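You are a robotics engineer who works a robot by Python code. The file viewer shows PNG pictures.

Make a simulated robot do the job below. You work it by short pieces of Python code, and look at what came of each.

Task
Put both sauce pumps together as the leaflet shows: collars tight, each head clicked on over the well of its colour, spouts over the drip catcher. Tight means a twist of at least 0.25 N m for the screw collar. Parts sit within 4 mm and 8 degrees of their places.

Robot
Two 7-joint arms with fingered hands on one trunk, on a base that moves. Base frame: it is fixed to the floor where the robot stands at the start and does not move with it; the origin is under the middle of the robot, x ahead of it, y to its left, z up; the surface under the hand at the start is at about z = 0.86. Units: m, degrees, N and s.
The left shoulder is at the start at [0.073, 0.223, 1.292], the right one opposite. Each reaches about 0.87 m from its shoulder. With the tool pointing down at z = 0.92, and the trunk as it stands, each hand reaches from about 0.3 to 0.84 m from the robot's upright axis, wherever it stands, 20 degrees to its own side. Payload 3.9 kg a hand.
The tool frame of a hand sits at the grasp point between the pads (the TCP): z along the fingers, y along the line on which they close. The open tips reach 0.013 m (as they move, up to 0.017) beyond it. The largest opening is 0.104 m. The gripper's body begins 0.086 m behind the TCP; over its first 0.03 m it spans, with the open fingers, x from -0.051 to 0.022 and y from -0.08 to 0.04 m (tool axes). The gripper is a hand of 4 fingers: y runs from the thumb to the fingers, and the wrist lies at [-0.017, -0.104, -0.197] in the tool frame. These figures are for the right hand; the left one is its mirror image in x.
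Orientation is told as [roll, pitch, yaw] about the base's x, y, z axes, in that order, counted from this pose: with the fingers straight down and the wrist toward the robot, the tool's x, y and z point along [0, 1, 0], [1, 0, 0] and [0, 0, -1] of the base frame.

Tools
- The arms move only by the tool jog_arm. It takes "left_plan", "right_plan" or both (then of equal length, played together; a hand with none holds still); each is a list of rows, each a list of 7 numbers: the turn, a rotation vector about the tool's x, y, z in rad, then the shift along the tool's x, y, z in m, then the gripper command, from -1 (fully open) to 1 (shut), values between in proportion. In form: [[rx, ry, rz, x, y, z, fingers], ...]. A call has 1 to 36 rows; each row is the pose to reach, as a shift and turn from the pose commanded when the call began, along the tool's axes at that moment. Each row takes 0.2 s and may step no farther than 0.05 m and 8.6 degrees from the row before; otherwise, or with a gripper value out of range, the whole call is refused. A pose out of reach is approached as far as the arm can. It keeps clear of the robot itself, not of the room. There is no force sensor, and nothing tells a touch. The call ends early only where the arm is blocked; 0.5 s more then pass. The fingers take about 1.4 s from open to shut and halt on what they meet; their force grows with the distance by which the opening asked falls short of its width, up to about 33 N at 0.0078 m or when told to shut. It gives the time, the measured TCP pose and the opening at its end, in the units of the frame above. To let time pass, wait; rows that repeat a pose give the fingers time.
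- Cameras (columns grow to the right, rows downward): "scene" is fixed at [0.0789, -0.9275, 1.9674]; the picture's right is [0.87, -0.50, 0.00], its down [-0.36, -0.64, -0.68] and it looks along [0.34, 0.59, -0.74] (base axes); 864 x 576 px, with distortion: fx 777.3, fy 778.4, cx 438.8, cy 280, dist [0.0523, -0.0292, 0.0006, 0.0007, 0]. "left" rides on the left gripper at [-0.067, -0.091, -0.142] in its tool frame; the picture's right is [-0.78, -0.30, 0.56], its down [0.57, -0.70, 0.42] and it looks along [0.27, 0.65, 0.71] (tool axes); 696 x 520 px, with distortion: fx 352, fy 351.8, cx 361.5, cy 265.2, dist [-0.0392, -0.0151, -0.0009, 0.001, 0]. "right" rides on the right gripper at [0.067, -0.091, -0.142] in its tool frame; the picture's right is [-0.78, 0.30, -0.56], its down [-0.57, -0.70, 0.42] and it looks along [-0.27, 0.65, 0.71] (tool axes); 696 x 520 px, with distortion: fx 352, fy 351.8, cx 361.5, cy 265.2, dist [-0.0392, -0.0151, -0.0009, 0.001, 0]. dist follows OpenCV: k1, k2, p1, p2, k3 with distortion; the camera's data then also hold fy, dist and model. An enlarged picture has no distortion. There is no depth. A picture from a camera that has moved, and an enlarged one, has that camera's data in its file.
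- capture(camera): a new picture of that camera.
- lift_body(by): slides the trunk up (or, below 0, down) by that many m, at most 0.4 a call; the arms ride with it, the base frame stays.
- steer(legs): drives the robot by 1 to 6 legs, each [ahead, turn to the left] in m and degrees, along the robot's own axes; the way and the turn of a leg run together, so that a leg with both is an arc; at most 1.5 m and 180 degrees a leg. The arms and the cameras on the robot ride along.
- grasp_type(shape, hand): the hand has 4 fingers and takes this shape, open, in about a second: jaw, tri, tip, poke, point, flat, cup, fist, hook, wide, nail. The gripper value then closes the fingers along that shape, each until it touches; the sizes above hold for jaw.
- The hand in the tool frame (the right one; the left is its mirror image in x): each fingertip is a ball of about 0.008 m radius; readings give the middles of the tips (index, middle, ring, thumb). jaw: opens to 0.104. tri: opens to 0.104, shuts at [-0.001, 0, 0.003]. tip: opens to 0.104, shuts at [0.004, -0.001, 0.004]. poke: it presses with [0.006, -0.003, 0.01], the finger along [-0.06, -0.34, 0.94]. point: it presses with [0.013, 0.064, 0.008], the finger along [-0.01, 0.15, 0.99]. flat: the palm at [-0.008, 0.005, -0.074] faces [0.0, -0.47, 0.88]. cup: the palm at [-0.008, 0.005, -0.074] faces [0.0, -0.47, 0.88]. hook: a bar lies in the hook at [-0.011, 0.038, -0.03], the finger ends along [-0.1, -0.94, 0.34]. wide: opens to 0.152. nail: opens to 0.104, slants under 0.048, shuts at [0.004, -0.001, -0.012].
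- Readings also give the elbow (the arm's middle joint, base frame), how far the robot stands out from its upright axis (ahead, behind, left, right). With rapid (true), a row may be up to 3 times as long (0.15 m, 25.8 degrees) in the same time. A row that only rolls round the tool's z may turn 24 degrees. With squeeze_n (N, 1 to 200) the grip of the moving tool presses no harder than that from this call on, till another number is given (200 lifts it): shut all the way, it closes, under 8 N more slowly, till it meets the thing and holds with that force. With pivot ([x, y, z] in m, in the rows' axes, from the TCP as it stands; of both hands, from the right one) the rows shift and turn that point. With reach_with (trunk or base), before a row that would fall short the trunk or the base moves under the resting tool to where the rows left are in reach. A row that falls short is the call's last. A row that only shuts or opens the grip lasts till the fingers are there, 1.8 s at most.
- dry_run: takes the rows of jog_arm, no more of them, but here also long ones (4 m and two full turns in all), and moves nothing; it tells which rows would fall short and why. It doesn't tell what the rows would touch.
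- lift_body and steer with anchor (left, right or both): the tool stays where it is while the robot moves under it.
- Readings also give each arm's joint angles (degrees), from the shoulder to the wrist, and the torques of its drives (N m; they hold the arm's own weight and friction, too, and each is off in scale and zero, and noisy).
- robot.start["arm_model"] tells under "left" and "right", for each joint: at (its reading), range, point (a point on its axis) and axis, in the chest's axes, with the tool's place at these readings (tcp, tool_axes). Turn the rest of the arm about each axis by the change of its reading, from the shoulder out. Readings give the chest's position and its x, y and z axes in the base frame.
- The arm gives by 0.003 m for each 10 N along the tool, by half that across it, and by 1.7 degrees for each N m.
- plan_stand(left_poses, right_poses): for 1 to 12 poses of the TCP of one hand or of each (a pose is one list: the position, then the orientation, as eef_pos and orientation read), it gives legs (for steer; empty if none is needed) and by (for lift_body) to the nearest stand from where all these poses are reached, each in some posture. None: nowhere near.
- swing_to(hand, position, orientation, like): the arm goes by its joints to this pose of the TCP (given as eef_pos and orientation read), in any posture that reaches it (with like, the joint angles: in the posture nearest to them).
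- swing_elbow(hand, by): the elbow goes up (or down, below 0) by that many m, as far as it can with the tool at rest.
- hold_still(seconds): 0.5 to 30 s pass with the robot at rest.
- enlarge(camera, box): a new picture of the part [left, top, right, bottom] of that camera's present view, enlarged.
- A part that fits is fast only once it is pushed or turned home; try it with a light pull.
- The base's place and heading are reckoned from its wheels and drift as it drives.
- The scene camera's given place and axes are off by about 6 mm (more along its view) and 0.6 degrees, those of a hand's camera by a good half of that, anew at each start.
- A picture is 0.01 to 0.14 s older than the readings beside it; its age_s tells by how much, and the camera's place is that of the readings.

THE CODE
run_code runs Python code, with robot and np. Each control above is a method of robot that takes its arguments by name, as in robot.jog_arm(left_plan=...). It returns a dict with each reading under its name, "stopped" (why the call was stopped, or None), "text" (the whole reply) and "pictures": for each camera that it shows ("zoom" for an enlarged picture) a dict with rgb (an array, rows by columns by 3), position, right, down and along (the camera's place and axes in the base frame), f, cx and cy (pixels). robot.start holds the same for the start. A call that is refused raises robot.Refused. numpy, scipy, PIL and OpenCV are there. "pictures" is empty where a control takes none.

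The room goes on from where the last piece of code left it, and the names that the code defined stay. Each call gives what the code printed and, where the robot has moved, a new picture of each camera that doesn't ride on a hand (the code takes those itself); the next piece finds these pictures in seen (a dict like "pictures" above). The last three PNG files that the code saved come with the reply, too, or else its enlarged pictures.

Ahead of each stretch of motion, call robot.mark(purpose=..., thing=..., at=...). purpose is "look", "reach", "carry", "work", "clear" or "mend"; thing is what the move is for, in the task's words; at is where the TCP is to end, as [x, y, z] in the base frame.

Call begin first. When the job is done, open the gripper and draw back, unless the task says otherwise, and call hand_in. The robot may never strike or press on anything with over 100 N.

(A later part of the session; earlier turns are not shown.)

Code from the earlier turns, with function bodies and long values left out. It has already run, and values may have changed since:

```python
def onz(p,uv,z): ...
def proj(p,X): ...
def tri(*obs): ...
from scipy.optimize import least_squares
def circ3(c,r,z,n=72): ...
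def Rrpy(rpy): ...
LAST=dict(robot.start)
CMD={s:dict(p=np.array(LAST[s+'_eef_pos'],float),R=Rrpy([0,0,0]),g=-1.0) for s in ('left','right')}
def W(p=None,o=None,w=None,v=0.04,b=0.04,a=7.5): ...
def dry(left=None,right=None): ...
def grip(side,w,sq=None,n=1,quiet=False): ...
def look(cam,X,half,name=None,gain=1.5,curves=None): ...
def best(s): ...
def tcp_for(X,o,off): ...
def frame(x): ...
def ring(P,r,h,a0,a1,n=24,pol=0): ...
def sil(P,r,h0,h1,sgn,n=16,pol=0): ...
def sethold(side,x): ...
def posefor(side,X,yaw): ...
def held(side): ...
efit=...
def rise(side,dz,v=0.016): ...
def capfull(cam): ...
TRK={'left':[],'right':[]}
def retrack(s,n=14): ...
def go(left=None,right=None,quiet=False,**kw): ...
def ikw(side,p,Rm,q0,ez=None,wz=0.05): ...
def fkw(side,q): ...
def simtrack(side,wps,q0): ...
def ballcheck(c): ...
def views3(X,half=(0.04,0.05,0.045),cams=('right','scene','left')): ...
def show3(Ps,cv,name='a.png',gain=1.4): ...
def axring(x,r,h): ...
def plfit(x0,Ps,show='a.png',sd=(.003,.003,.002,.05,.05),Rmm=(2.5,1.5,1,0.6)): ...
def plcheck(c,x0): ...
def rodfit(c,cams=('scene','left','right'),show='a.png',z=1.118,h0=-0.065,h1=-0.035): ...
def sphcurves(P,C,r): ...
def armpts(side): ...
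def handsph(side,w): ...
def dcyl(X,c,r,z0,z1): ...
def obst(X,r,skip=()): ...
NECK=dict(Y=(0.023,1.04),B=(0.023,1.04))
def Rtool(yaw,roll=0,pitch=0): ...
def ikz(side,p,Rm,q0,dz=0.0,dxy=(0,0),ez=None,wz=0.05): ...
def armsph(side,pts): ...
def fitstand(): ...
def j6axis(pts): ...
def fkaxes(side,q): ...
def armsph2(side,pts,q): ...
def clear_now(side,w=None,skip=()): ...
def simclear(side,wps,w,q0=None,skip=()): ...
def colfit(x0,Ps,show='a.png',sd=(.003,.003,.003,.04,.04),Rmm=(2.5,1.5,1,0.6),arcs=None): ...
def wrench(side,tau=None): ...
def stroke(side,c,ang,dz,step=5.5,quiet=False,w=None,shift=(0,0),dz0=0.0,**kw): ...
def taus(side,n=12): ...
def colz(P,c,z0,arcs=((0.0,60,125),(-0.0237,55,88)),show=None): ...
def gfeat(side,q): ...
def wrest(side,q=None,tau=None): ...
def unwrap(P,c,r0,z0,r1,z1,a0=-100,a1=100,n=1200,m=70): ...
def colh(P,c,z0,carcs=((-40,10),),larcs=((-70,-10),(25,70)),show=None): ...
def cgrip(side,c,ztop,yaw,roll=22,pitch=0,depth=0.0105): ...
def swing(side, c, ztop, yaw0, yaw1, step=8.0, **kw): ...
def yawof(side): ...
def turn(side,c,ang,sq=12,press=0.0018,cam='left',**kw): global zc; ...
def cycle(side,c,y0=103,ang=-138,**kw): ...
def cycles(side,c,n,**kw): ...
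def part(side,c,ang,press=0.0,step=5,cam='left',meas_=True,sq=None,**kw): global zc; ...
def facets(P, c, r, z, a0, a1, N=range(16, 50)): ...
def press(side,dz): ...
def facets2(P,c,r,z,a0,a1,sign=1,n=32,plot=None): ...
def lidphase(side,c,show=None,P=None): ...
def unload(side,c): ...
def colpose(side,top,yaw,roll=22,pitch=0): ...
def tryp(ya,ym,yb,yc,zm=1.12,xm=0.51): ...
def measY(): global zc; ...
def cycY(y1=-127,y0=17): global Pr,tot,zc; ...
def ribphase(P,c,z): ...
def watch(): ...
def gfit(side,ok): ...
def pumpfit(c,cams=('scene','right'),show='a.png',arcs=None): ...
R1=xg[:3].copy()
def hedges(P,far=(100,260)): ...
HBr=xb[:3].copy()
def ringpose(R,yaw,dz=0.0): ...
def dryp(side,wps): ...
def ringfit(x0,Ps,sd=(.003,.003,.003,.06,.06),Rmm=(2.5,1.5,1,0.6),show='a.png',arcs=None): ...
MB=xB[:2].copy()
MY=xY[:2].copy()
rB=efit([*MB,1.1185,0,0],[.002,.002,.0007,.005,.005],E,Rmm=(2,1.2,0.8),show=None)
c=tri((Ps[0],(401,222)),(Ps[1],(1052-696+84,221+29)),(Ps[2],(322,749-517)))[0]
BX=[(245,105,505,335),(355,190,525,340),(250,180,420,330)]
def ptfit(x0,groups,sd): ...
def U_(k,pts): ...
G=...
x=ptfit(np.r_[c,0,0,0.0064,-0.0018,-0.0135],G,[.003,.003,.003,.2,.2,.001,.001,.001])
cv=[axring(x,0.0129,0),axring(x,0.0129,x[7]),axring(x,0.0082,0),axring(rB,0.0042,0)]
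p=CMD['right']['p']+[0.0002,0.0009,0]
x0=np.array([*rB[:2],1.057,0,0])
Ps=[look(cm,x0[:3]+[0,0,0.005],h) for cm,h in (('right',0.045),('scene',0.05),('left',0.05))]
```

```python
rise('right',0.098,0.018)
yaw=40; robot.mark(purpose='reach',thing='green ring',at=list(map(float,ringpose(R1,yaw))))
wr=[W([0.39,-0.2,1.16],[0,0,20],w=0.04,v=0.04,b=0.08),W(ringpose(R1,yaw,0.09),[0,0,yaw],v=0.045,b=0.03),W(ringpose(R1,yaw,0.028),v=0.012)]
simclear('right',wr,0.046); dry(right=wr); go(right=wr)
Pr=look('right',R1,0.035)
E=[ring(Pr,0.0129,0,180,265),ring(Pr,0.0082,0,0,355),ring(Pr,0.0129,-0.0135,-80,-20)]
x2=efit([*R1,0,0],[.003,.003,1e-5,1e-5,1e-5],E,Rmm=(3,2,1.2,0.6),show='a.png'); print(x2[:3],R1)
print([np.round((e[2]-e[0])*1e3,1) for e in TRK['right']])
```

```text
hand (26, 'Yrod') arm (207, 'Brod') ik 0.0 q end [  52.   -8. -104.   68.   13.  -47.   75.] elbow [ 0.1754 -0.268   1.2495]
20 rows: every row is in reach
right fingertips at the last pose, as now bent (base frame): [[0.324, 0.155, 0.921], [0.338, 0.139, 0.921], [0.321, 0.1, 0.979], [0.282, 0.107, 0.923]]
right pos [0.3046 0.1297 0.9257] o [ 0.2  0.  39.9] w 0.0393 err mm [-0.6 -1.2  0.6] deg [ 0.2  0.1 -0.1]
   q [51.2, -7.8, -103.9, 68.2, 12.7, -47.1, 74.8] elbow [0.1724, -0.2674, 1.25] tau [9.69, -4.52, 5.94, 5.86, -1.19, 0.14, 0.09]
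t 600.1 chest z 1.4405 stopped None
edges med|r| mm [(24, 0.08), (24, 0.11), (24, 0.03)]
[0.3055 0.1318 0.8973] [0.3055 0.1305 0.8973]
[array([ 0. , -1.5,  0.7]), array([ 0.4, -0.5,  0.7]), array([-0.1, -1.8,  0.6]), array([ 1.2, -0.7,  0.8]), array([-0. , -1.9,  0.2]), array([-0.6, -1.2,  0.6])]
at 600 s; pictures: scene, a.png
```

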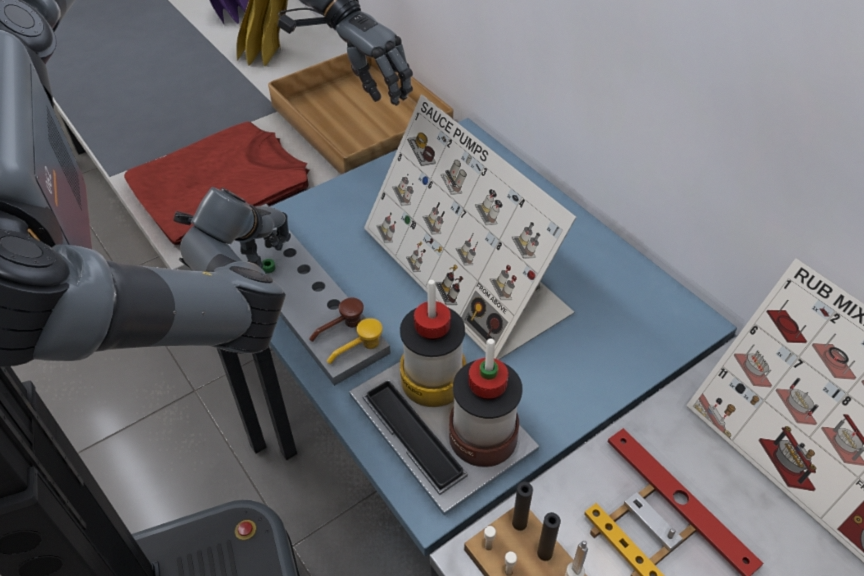

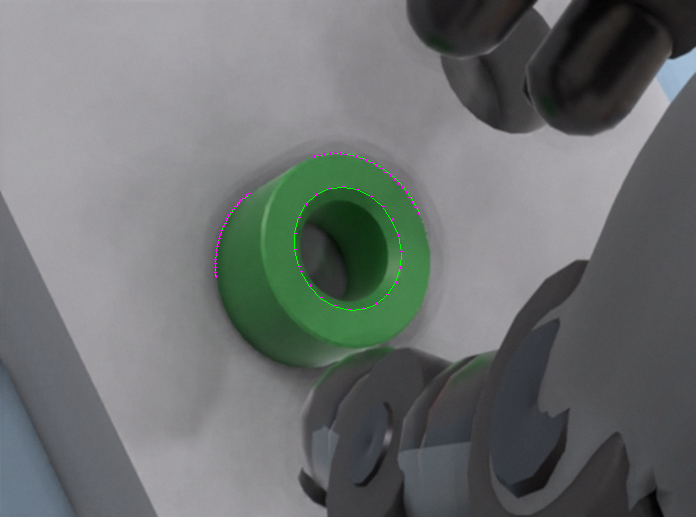

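```python
print(retrack('right')); R1=np.array([0.3055,0.1314,0.8973])
go(right=[W(ringpose(R1,yaw,0.0010),w=0.036,v=0.007)])
p,Rm=best('right'); print('ring in tool mm',Rm.T@(R1-p)*1e3)
grip('right',0.0,8)
Ps=[look('right',R1,0.03),look('scene',R1,0.04)]
show3(Ps,[circ3(R1,0.0129,R1[2]),circ3(R1,0.0082,R1[2])],'a.png',gain=1.7)
Pq=[look(cm,[*MY,1.095],0.04) for cm in ('scene','left')]
E=[e for P in Pq for e in (sil(P,0.006,-0.06,-0.005,1),sil(P,0.006,-0.06,-0.005,-1),ring(P,0.0042,0,130,230))]
rY=efit([*MY,1.1183,0,0],[.002,.002,.0007,.005,.005],E,Rmm=(2,1.2,0.8),show=None); print('rod Y',rY)
```

```text
(array([-0.3, -1.3,  0.7]), array([-0.04,  0.18,  0.01]))
right pos [0.3047 0.1333 0.8978] o [ 0.2  0.  39.9] w 0.0361 err mm [-0.5  1.6 -0.3] deg [ 0.2 -0.1 -0.1]
   q [48.1, -11.1, -105.8, 60.1, 11.0, -42.7, 75.3] elbow [0.1566, -0.2549, 1.2372] tau [9.17, -6.16, 5.21, 5.61, -1.13, 0.11, 0.06]
t 601.4 chest z 1.4405 stopped None
ring in tool mm [-1.2468 -0.4072  0.2622]
right pos [0.3048 0.1331 0.8981] o [ 0.2  0.  39.9] w 0.015 err mm [-0.4  1.4  0. ] deg [ 0.2 -0.1 -0.1]
   q [48.2, -11.1, -105.8, 60.2, 11.0, -42.7, 75.3] elbow [0.1566, -0.2549, 1.2372] tau [9.07, -6.03, 5.41, 5.69, -0.96, 0.14, 0.03]
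t 603.1 chest z 1.4405 stopped None
   tips [[0.0074, 0.0129, 0.0051], [-0.0116, 0.0149, 0.0037], [-0.0301, -0.007, -0.0596], [-0.0003, -0.0186, 0.0031]]
edges med|r| mm [(15, 0.04), (12, 0.04), (24, 0.02), (16, 0.08), (16, 0.08), (24, 0.03)]
rod Y [ 0.4547 -0.2425  1.1179  0.      0.0006]
at 603 s; pictures: scene, a.png
```

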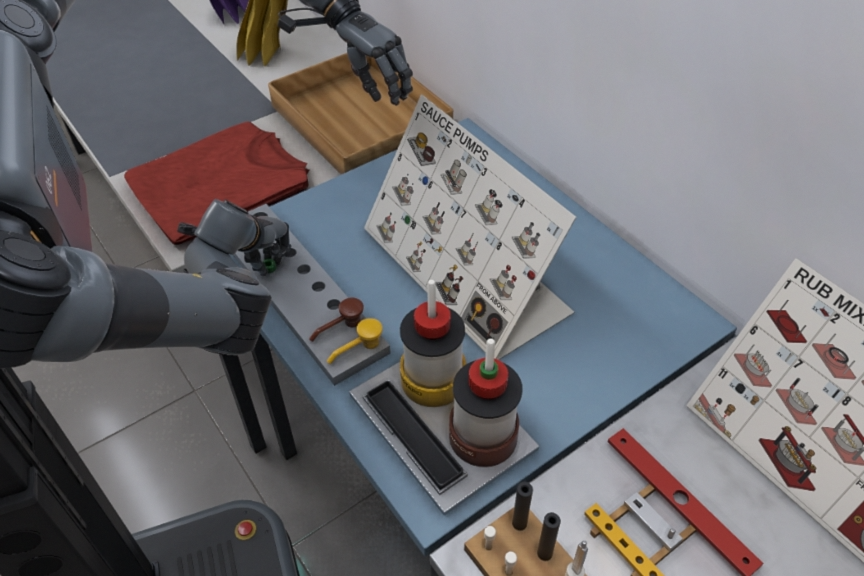

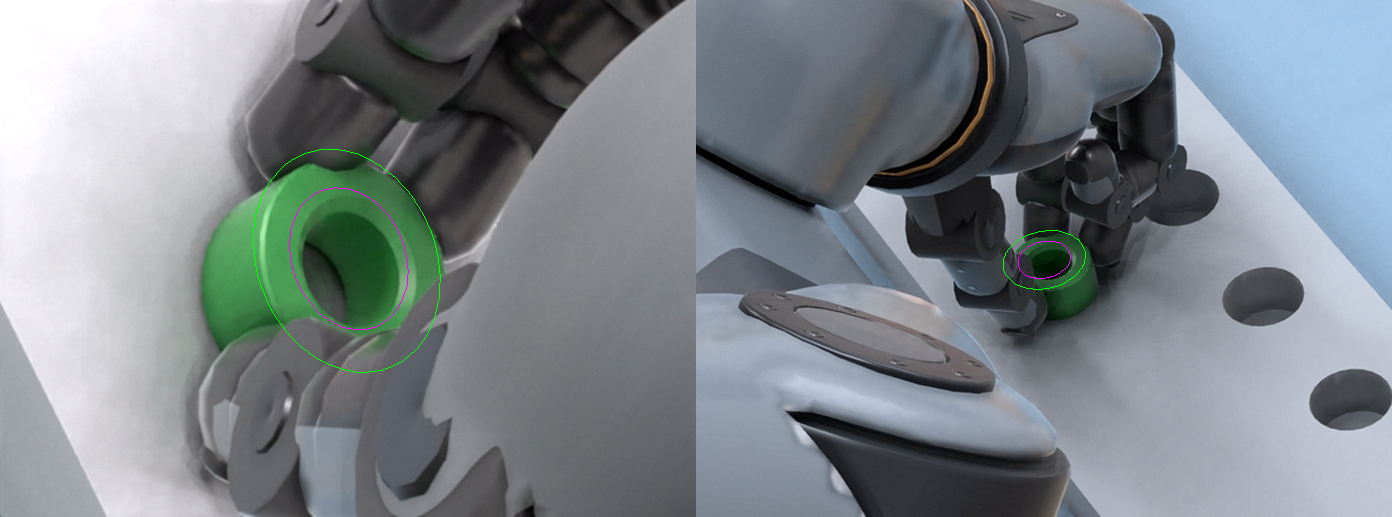

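```python
x=ringfit(np.r_[R1+[0.0007,-0.0005,0],0,0],Ps[:1],sd=(.002,.002,.0003,.005,.005),Rmm=(1.2,0.8,0.6),show=None,arcs={'right':[(0.0082,0,0,355),(0.0129,-0.0139,-85,-15)]}); sethold('right',x)
robot.mark(purpose='carry',thing='green ring',at=[float(rY[0]),float(rY[1]),1.058])
p0=CMD['right']['p'].copy(); pa,Ra=posefor('right',[0.335,0.03,1.06],30); pb,Rb=posefor('right',[0.41,-0.17,1.16],12); pc,Rc_=posefor('right',[*rY[:2],1.162],5); pd,Rd=posefor('right',[*rY[:2],1.141],5)
wr=[W(p0+[0,0,0.05],v=0.014,b=0.025),W(pa,Ra,v=0.035,b=0.06),W(pb,Rb,v=0.04,b=0.04),W(pc,Rc_,v=0.03,b=0.012),W(pd,Rd,v=0.007)]
simclear('right',wr,0.02); go(right=wr)
x0=held('right'); print(x0); Ps=[look(cm,x0[:3]-[0,0,0.012],h) for cm,h in (('right',0.035),('scene',0.04),('left',0.04))]
show3(Ps,[axring(x0,0.0129,0),axring(x0,0.0129,-0.0139),axring(x0,0.0082,0),axring(rY,0.0042,0)],'a.png',gain=1.6)
```

```text
edges med|r| mm [(41, 0.12), (8, 0.05)]
ring [0.3063 0.1303 0.8973] [0.0554 0.0206]
in hand [-2.4542 -0.4425  0.6136] [ 0.0031  0.0019 -1.    ]
hand (12, 'Yrod') arm (192, 'Yrod') ik 0.0 q end [ 55.  55. -73. 119.  32. -66.  72.] elbow [ 0.1448 -0.5478  1.3657]
right pos [ 0.455  -0.2415  1.1412] o [ 0.2 -0.3  5.2] w 0.0151 err mm [ 0.1 -1.4 -0.4] deg [ 0.  -0.2  0.3]
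   q [54.1, 54.2, -72.6, 119.2, 31.5, -66.0, 71.2] elbow [0.1398, -0.5501, 1.3612] tau [13.42, 4.99, 8.4, 4.76, -1.39, 0.12, 0.07]
t 608.0 chest z 1.441 stopped None
[ 0.4558 -0.2445  1.1399 -0.0042 -0.0002]
at 608 s; pictures: scene, a.png
```

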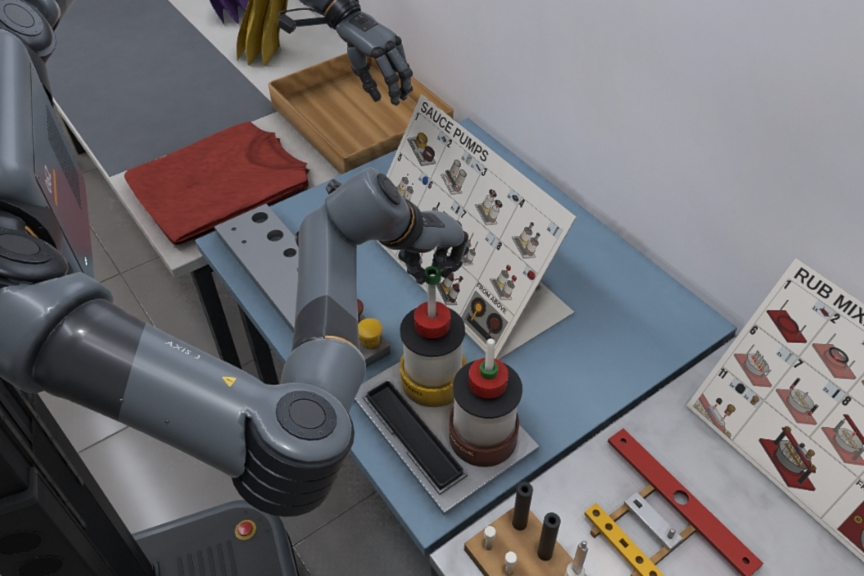

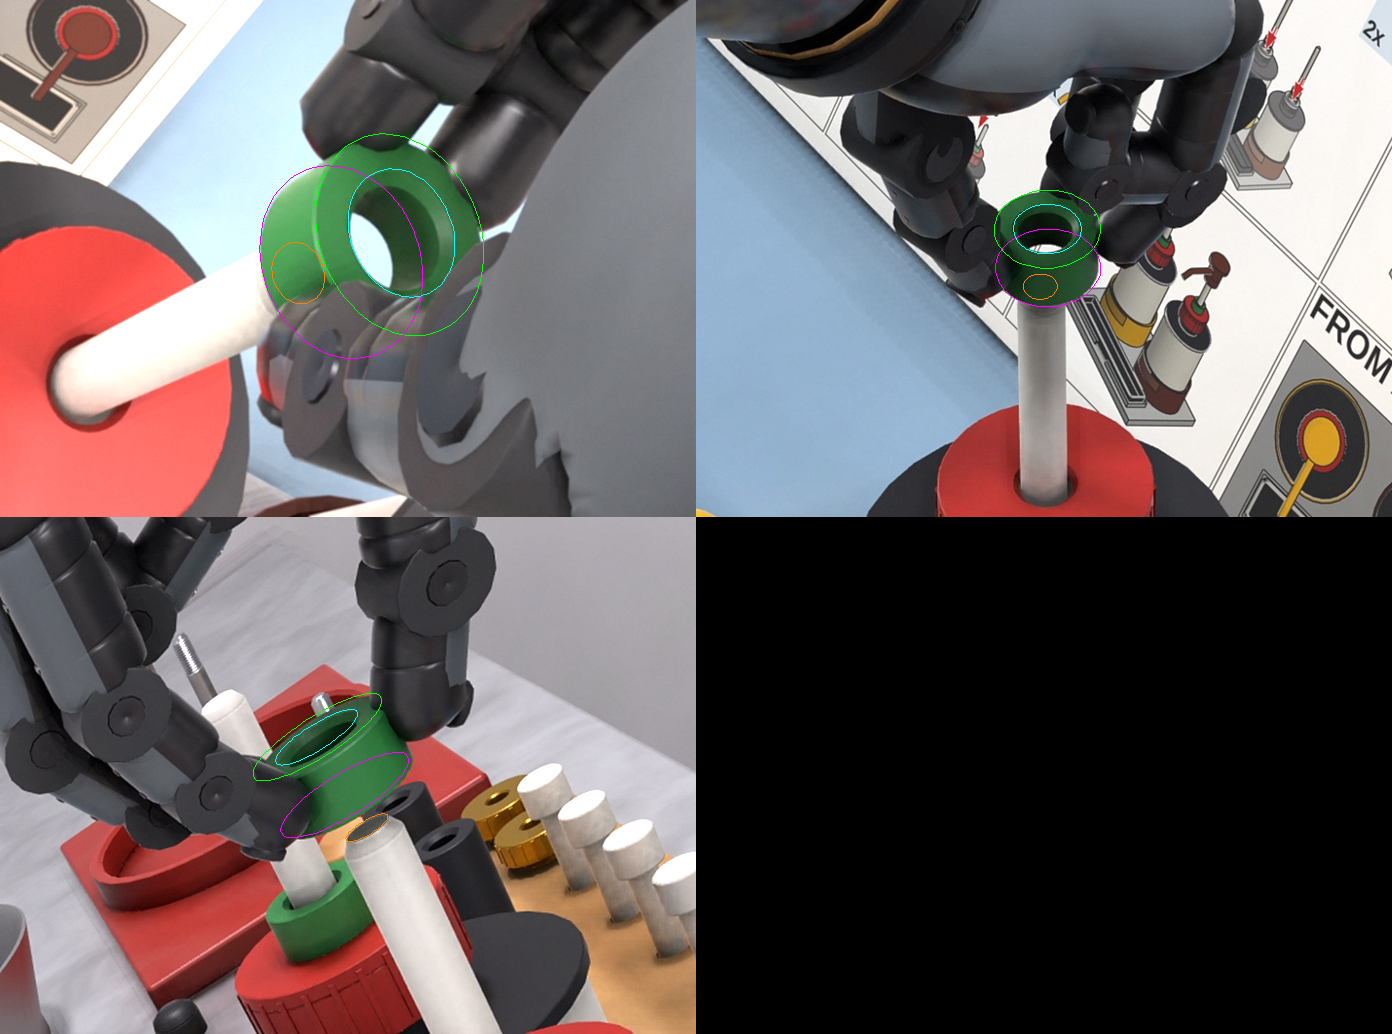

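```python
p=CMD['right']['p']+[-0.0006,0.0012,0]
go(right=[W(p+[0,0,-0.004],v=0.003,b=0.001),W(p+[0,0,-0.026],v=0.004)]); w=wrest('right')
x1=np.array([*rY[:2],x0[2]-0.026,0,0]); Ps=[look(cm,x1[:3]-[0,0,0.012],h) for cm,h in (('right',0.035),('left',0.04))]
show3(Ps,[axring(x1,0.0129,0),axring(x1,0.0129,-0.0139),axring(rY,0.0042,0)],'a.png',gain=1.6); print(held('right'))
```

```text
right pos [ 0.4543 -0.2385  1.1149] o [ 0.2 -0.3  5.2] w 0.0151 err mm [ 0.   0.3 -0.7] deg [ 0.  -0.2  0.3]
   q [51.8, 52.5, -74.1, 116.9, 27.8, -64.2, 72.0] elbow [0.1347, -0.5425, 1.3479] tau [13.45, 4.14, 8.35, 4.63, -1.33, 0.26, 0.05]
t 609.9 chest z 1.441 stopped None
hand exerts F [ 0.9  0.4 -0.5] M [-0.01  0.01 -0.02] sd [1.13 0.69 0.88 0.13 0.13 0.08] res [-0.13 -0.28  0.13 -0.25 -0.04  0.05  0.03]
[ 0.454  -0.2425  1.1138 -0.0039 -0.0005]
at 610 s; pictures: scene, a.png
```

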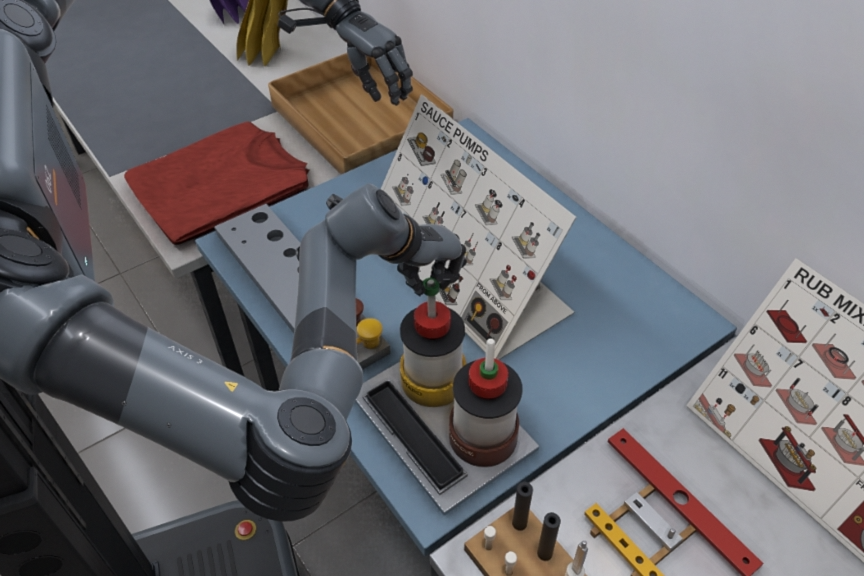

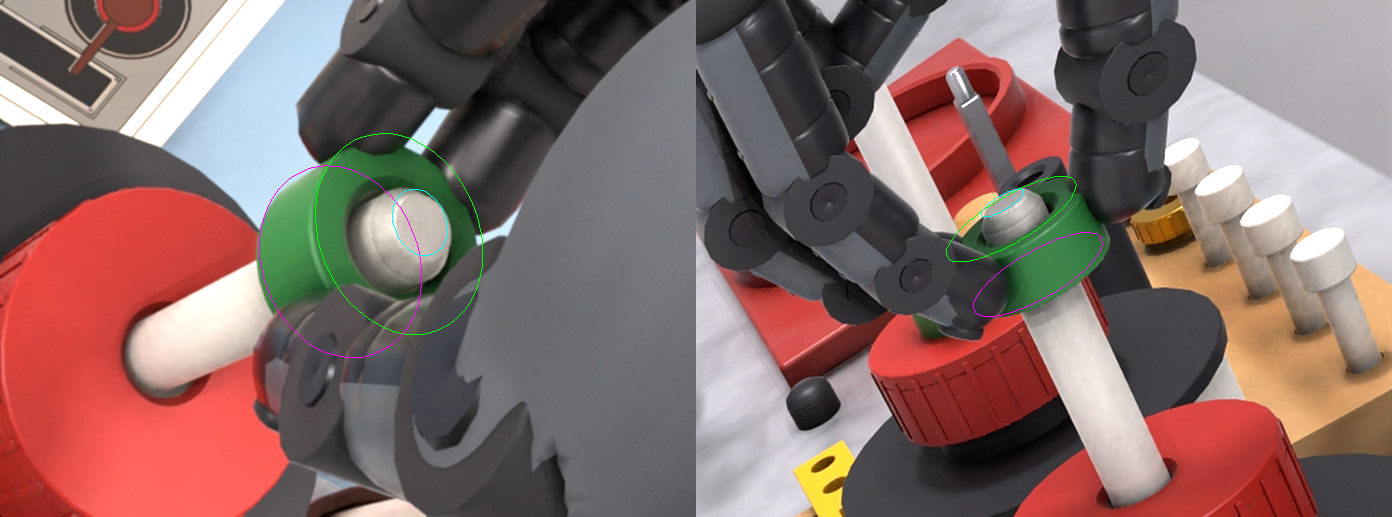

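```python
p=CMD['right']['p']+[0.0006,0.0,0]
go(right=[W(p+[0,0,-0.012],v=0.007,b=0.003),W(p+[0,0,-0.048],v=0.011,b=0.003),W(p+[0,0,-0.0562],v=0.004)]); wrest('right')
robot.mark(purpose='clear',thing='green ring',at=[float(rY[0]),float(rY[1]),1.15])
grip('right',0.054,quiet=True)
x0=np.array([*rY[:2],1.057,0,0]); Ps=[look(cm,x0[:3]+[0,0,0.005],h) for cm,h in (('right',0.045),('left',0.05))]
show3(Ps,[axring(x0,0.0129,0),axring(x0,0.0129,-0.0139),axring(rY,0.0042,0)],'a.png',gain=1.6)
P=capfull('left'); X=onz(capfull('scene'),(487,318),0.9); 
Pz=look('left',[0.585,-0.14,0.91],0.085,'b.png',gain=1.3)
Pz=look('right',[0.585,-0.19,0.905],0.05,'c.png',gain=1.1)
```

```text
right pos [ 0.4541 -0.2386  1.0597] o [ 0.1 -0.3  5.2] w 0.0151 err mm [-0.8  0.2  0.3] deg [-0.1 -0.2  0.2]
   q [48.3, 49.0, -77.5, 110.4, 21.5, -59.3, 73.7] elbow [0.1337, -0.5319, 1.3232] tau [13.63, 3.69, 7.98, 5.28, -1.29, 0.27, 0.04]
t 612.0 chest z 1.4402 stopped None
hand exerts F [ 0.8  0.7 -0.5] M [-0.04 -0.   -0.02] sd [1.19 0.69 1.01 0.13 0.13 0.08] res [ 0.13 -0.48  0.05 -0.08 -0.05  0.08  0.02]
at 614 s; pictures: scene, a.png, b.png, c.png
```

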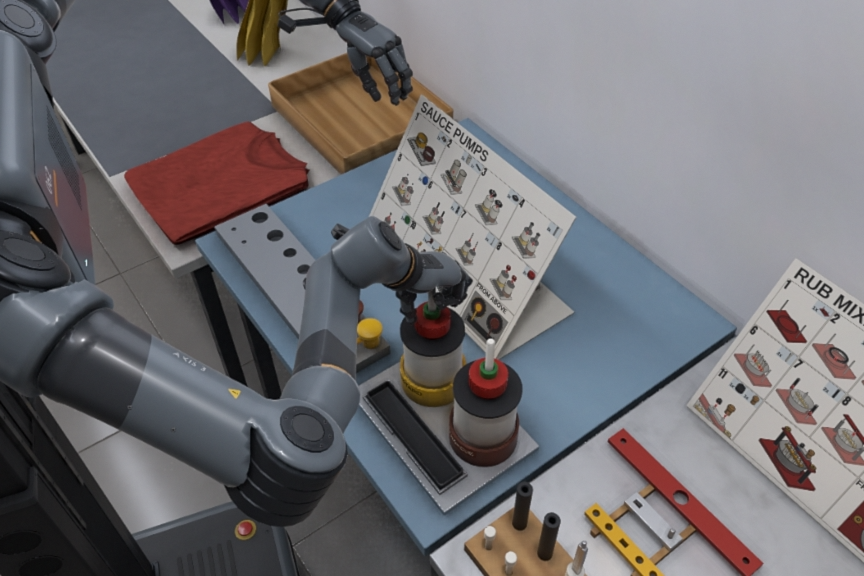

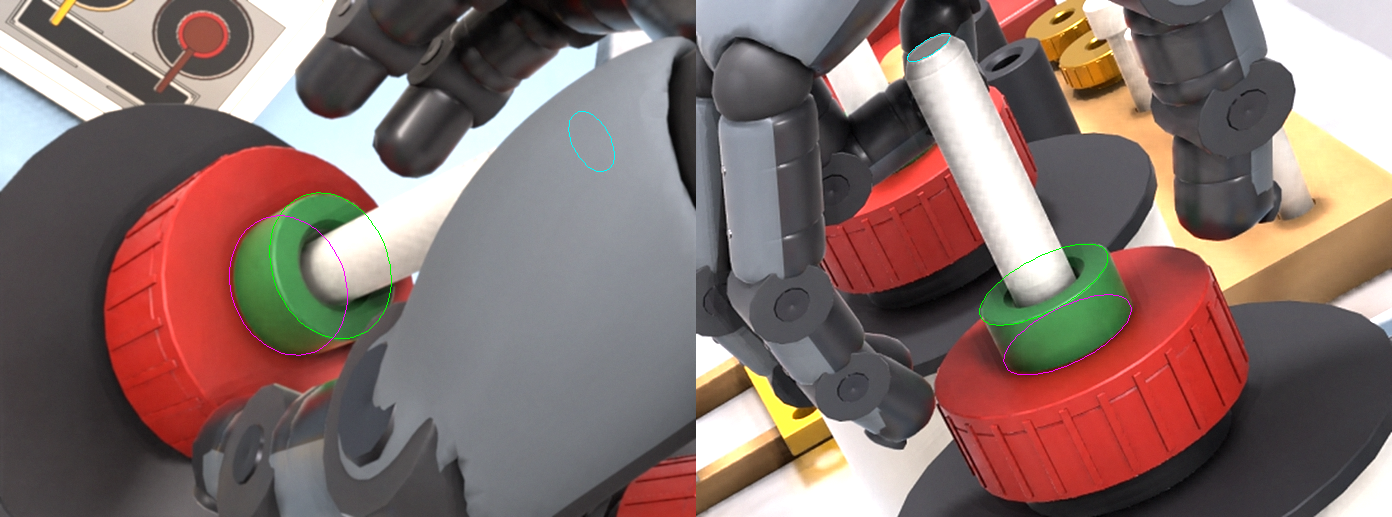

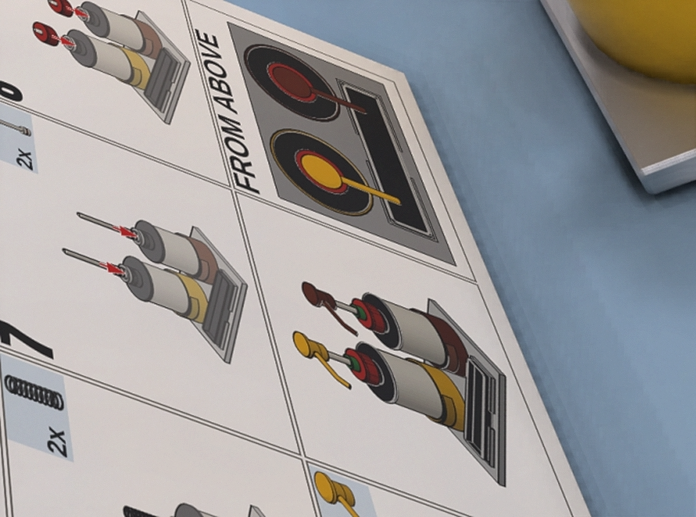

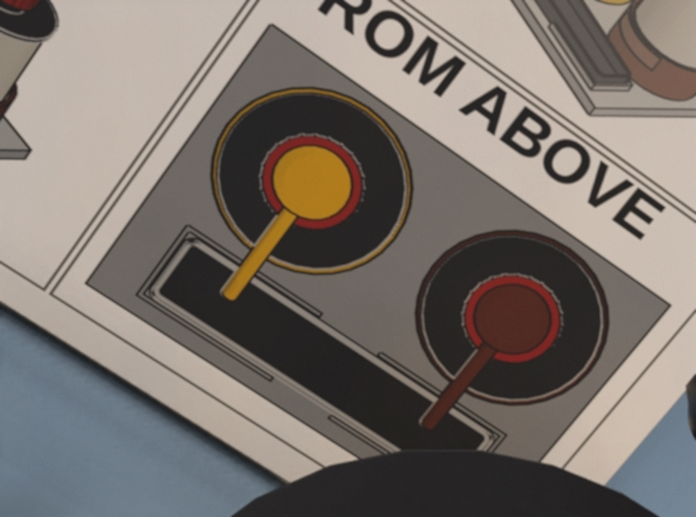

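```python
NECK['B']=(0.029,1.058); NECK['Y']=(0.029,1.058)
HYAW=-25
def headpose(Hc,yaw,dz=0.0): return tcp_for(np.asarray(Hc)+[0,0,-0.0018+dz],[0,0,yaw],[-0.0005,0,0.0038])
rise('right',0.095,0.018)
robot.mark(purpose='reach',thing='brown head',at=list(map(float,headpose(HBr,HYAW))))
wr=[W([0.405,-0.13,1.15],[0,0,-8],w=0.054,v=0.035,b=0.06),W(headpose(HBr,HYAW,0.09),[0,0,HYAW],v=0.04,b=0.03),W(headpose(HBr,HYAW,0.028),v=0.012)]
q1=simclear('right',wr,0.054); dry(right=wr)
for nm,p in (('pick',headpose(HBr,HYAW)),('up',headpose(HBr,HYAW,0.1)),('mid',[0.40,-0.2,1.18]),('B',[*MB,1.185]),('B',[*MB,1.13]),('Y',[*MY,1.185]),('Y',[*MY,1.13])):
    q1,e,pts=ikw('right',p,Rrpy([0,0,HYAW]),q1); print('  ',nm,round(e*1e3,1),np.round(q1),np.round(pts[3],2))
```

```text
hand (29, 'Yrod') arm (195, 'Yrod') ik 0.0 q end [ 48.   9. -93.  84.  13. -86. 116.] elbow [ 0.1776 -0.356   1.244 ]
13 rows: every row is in reach
right fingertips at the last pose, as now bent (base frame): [[0.424, -0.076, 0.948], [0.415, -0.095, 0.948], [0.37, -0.094, 1.006], [0.356, -0.055, 0.949]]
   pick 0.0 [ 47.   7. -95.  78.  12. -82. 117.] [ 0.17 -0.35  1.24]
   up 0.0 [ 51.  13. -87.  95.  15. -95. 112.] [ 0.19 -0.37  1.26]
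   mid 0.0 [  52.   39.  -68.  126.   26. -105.   99.] [ 0.17 -0.49  1.32]
   B 0.0 [ 46.  62. -56. 119.  35. -81.  81.] [ 0.1  -0.58  1.36]
   B 0.0 [ 42.  59. -60. 115.  28. -76.  83.] [ 0.1  -0.57  1.34]
   Y 0.0 [ 53.  43. -63. 118.  29. -97.  92.] [ 0.17 -0.51  1.33]
   Y 0.0 [ 49.  42. -68. 114.  23. -91.  94.] [ 0.16 -0.51  1.31]
at 616 s; pictures: scene
```

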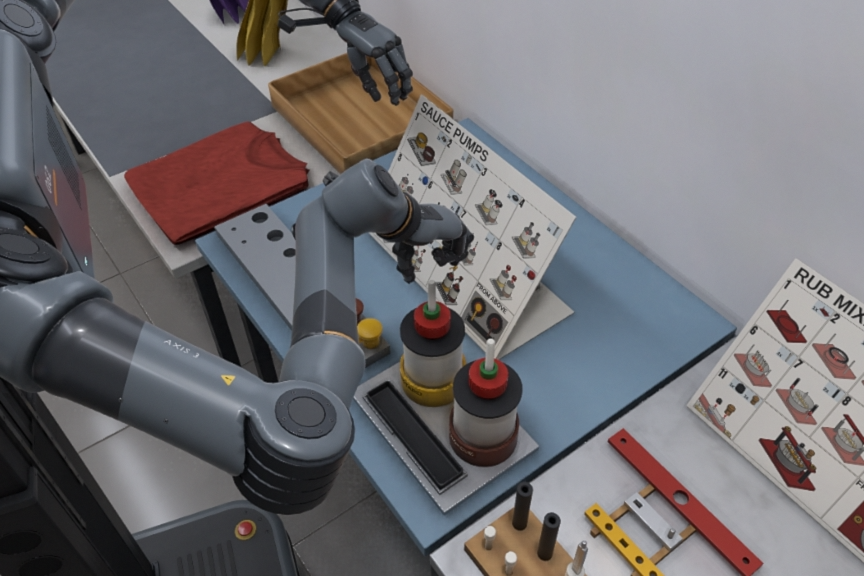

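```python
go(right=wr)
Ps=[look('right',HBr-[0.01,0,0.01],0.055),look('scene',HBr-[0.02,0,0.0],0.07)]
E=[ring(Ps[0],0.0217,0,200,270),ring(Ps[0],0.0217,-0.0062,-85,-20)]
x2=efit([*HBr,0,0],[.002,.002,.0003,1e-5,1e-5],E,Rmm=(2,1.2,0.6)); print(x2[:3],HBr)
p,Rm=best('right'); TP=np.array(LAST['right_fingertips'])@Rm.T+p
show3(Ps,[axring(x2,0.0217,0),axring(x2,0.0147,-0.04)]+[circ3(t,0.008,0.9212) for t in TP[[0,1,3]]],'a.png')
```

```text
right pos [ 0.389 -0.067  0.953] o [  0.1   0.1 -25. ] w 0.0539 err mm [0.4 0.5 0. ] deg [0.1 0.  0. ]
   q [47.8, 9.3, -92.8, 83.1, 12.3, -85.4, 115.4] elbow [0.1742, -0.3589, 1.2443] tau [11.51, -1.8, 5.92, 6.44, -1.44, -0.34, 0.07]
t 618.5 chest z 1.4399 stopped None
edges med|r| mm [(24, 0.1), (22, 0.12)]
[ 0.3881 -0.0682  0.9229] [ 0.3884 -0.0679  0.923 ]
at 619 s; pictures: scene, a.png
```

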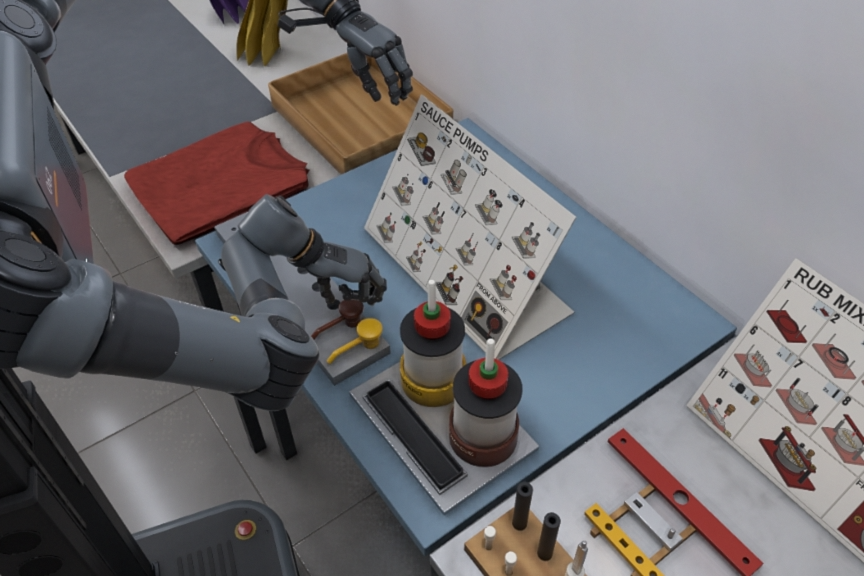

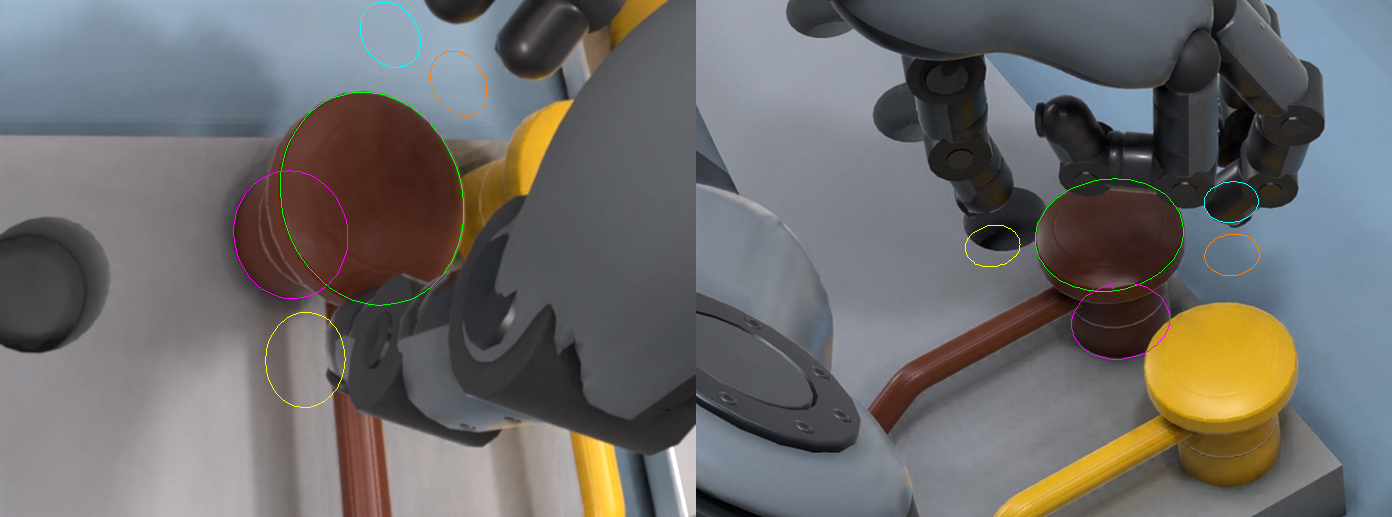

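```python
HBr=(HBr+x2[:3])/2
go(right=[W(headpose(HBr,HYAW),v=0.007)])
p,Rm=best('right'); print('rim top in tool mm',Rm.T@(HBr-p)*1e3)
grip('right',0.0,14)
Ps=[look('right',HBr-[0.0,0,0.015],0.05),look('scene',HBr-[0.025,0,0.01],0.07)]
x0=np.r_[HBr,0,0]; show3(Ps,[axring(x0,0.0217,0),axring(x0,0.0147,-0.04),np.array([HBr-[0,0,0.014],[0.3037,-0.0778,0.894]])],'a.png')
```

```text
right pos [ 0.3898 -0.068   0.9245] o [  0.2   0.  -25. ] w 0.0539 err mm [ 1.4 -0.4 -0.4] deg [ 0.2 -0.1  0. ]
   q [46.9, 7.4, -95.2, 77.6, 11.7, -81.5, 117.1] elbow [0.1705, -0.3486, 1.2374] tau [12.04, -2.98, 5.8, 5.81, -1.18, -0.26, -0.02]
t 620.2 chest z 1.4402 stopped None
rim top in tool mm [-0.1908 -0.8318  0.881 ]
right pos [ 0.3898 -0.0676  0.9245] o [  0.2   0.1 -25. ] w 0.0353 err mm [ 1.4  0.  -0.4] deg [0.2 0.  0. ]
   q [46.9, 7.4, -95.2, 77.6, 11.7, -81.5, 117.0] elbow [0.1705, -0.3486, 1.2374] tau [11.8, -2.81, 6.02, 5.83, -1.42, -0.38, 0.04]
t 621.7 chest z 1.4402 stopped None
   tips [[0.0089, 0.0252, 0.0041], [-0.0115, 0.0243, 0.0041], [-0.0299, -0.007, -0.0588], [-0.0002, -0.0281, 0.0028]]
at 622 s; pictures: scene, a.png
```

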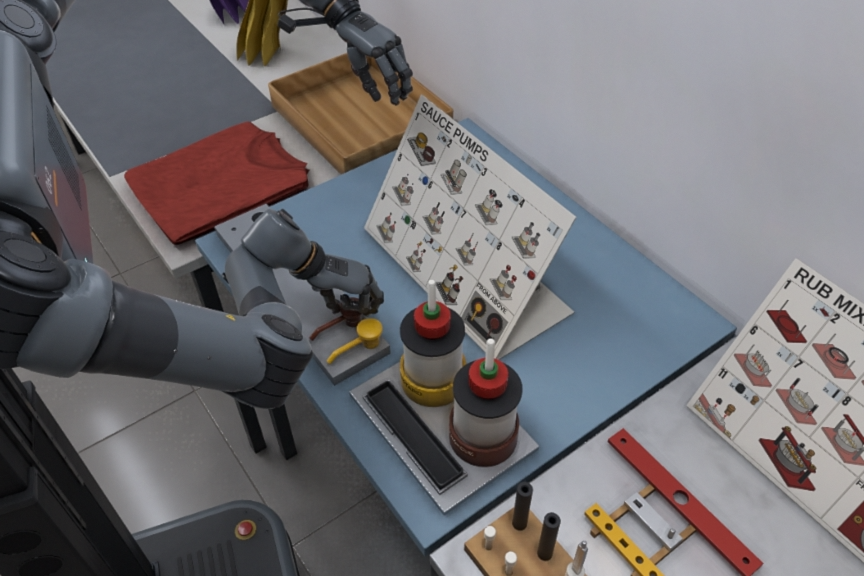

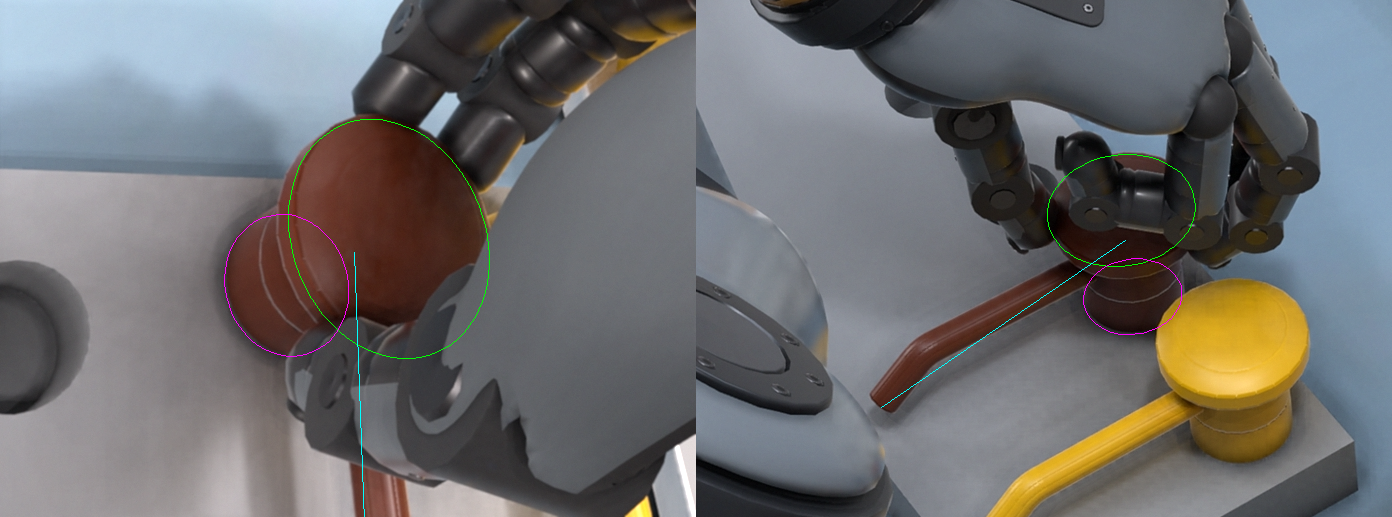

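```python
sethold('right',np.r_[HBr,0,0])
robot.mark(purpose='carry',thing='brown head',at=[float(rB[0]),float(rB[1]),1.14])
p0=CMD['right']['p'].copy(); pa,Ra=posefor('right',[0.385,-0.12,1.12],HYAW); pb,Rb=posefor('right',[0.41,-0.30,1.19],HYAW); pc,Rc_=posefor('right',[*rB[:2],1.19],HYAW); pd,Rd=posefor('right',[*rB[:2],1.167],HYAW)
wr=[W(p0+[0,0,0.03],v=0.008,b=0.003),W(p0+[0,0,0.09],v=0.025,b=0.03),W(pa,Ra,v=0.035,b=0.06),W(pb,Rb,v=0.04,b=0.05),W(pc,Rc_,v=0.03,b=0.012),W(pd,Rd,v=0.007)]
simclear('right',wr,0.036); go(right=wr)
x0=held('right'); print(x0); Ps=[look(cm,x0[:3]-[0.01,0,0.03],h) for cm,h in (('right',0.055),('scene',0.07),('left',0.055))]
def hcv(x,sp=186.6):
    e1,e2,a=frame(x); d=np.cos(np.radians(sp))*e1+np.sin(np.radians(sp))*e2
    return [axring(x,0.0217,0),axring(x,0.0217,-0.0062),axring(x,0.0147,-0.04),np.array([x[:3]-0.0155*a,x[:3]-0.021*a+0.07*d,x[:3]-0.029*a+0.0853*d])]
show3(Ps,hcv(x0)+[axring(rB,0.0042,0)],'a.png',gain=1.7)
```

```text
in hand [-0.6123 -0.9134  1.1574] [ 0.0028 -0.0007 -1.    ]
hand (37, 'Yrod') arm (192, 'Yjar') ik 0.0 q end [ 46.  62. -59. 118.  34. -79.  83.] elbow [ 0.0997 -0.5754  1.3638]
right pos [ 0.4714 -0.3807  1.167 ] o [  0.2   0.1 -25. ] w 0.0347 err mm [-0.2 -0.4 -1.2] deg [0.1 0.  0. ]
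   q [46.1, 62.1, -58.8, 117.7, 33.8, -78.9, 82.7] elbow [0.0971, -0.5725, 1.3619] tau [13.76, 6.37, 8.47, 4.14, -1.53, 0.13, 0.06]
t 626.4 chest z 1.438 stopped None
[ 0.471  -0.3815  1.1657  0.0001 -0.0012]
at 626 s; pictures: scene, a.png
```

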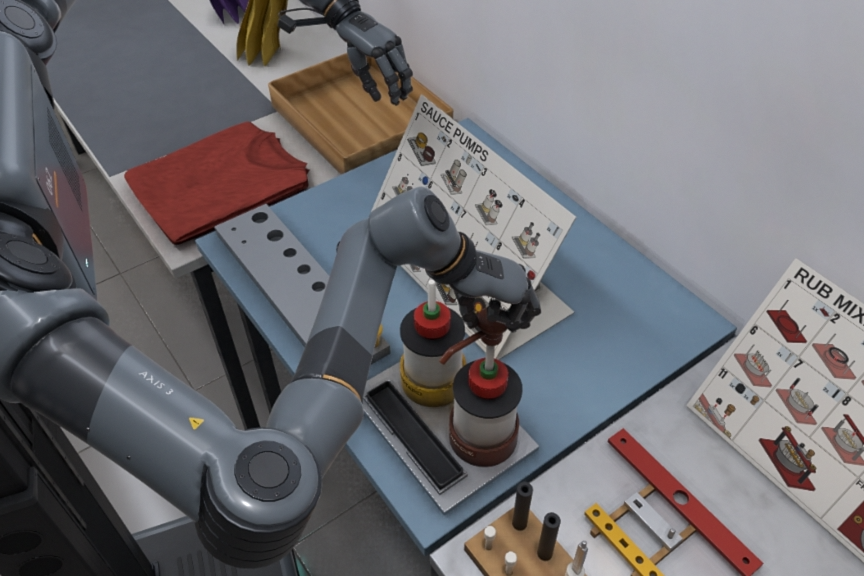

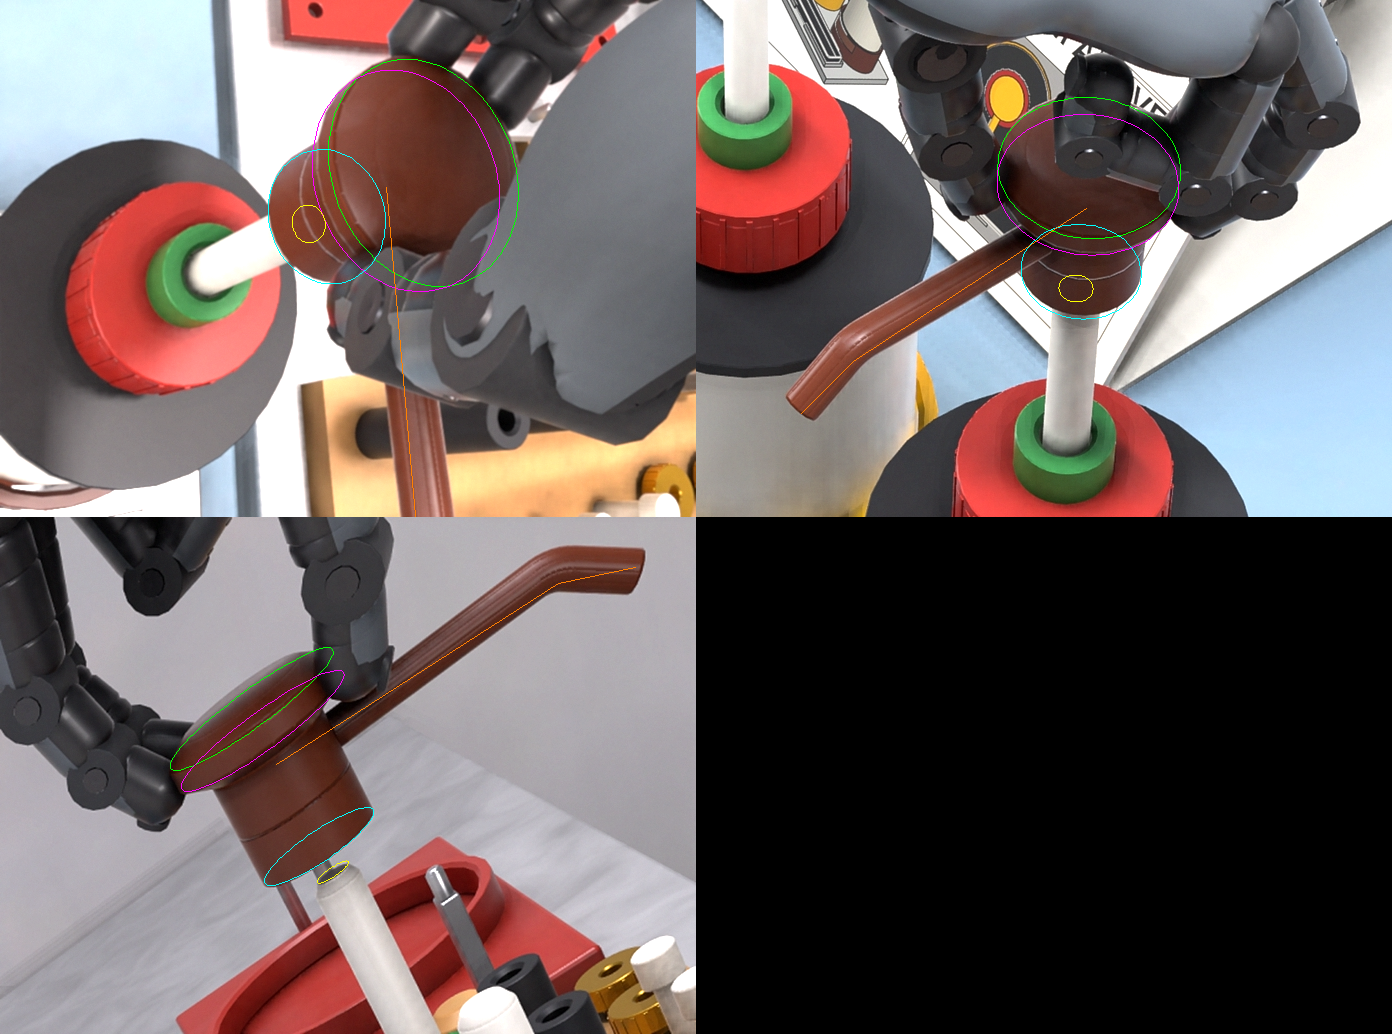

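```python
def headfit(x0,Ps,sd=(.002,.002,.002,.03,.03),Rmm=(1.5,1,0.6),show='a.png'):
    E=[]
    for P in Ps:
        if P['cam']=='right': E+=[ring(P,0.0147,-0.04,-80,10),ring(P,0.0217,-0.0062,-100,-50,n=10)]
        elif P['cam']=='scene': E+=[ring(P,0.0147,-0.04,-70,70),ring(P,0.0217,-0.0062,0,50,n=10)]
        else: E+=[ring(P,0.0147,-0.04,-75,75),sil(P,0.0147,-0.037,-0.022,1),sil(P,0.0147,-0.037,-0.022,-1),ring(P,0.0217,0,-150,-110,n=8)]
    x=efit(x0,sd,E,Rmm=Rmm,show=show,gain=1.5); print('head',x[:3],np.degrees(x[3:5]),'bottom',x[:3]-0.04*frame(x)[2]); return x
x=headfit(x0,Ps)
E=[e for P in Ps[1:] for e in (sil(P,0.006,-0.04,-0.015,1),sil(P,0.006,-0.04,-0.015,-1))]+[ring(Ps[2],0.0042,0,130,230)]
rB=efit(rB,[.002,.002,.0005,.003,.003],E,Rmm=(1.5,1,0.6)); print('rod',rB)
tp=tri((Ps[1],(800-696+84,411+29)),(Ps[2],(639,571-517)))[0]; print('spout tip',tp,'dir',np.degrees(np.arctan2(tp[1]-x[1],tp[0]-x[0]))%360,'dz',tp[2]-x[2])
```

```text
edges med|r| mm [(24, 0.12), (7, 0.19), (7, 0.21), (10, 0.1), (23, 0.08), (16, 0.21), (16, 0.07), (8, 0.1)]
head [ 0.4713 -0.3812  1.1659] [-0.1975  0.1626] bottom [ 0.4714 -0.3813  1.1259]
edges med|r| mm [(15, 0.03), (16, 0.1), (16, 0.05), (16, 0.05), (24, 0.07)]
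rod [ 0.4709 -0.3803  1.1176  0.0013  0.0013]
spout tip [ 0.3863 -0.3899  1.1359] dir 185.86745519350953 dz -0.029984408893449332
at 626 s; pictures: a.png
```

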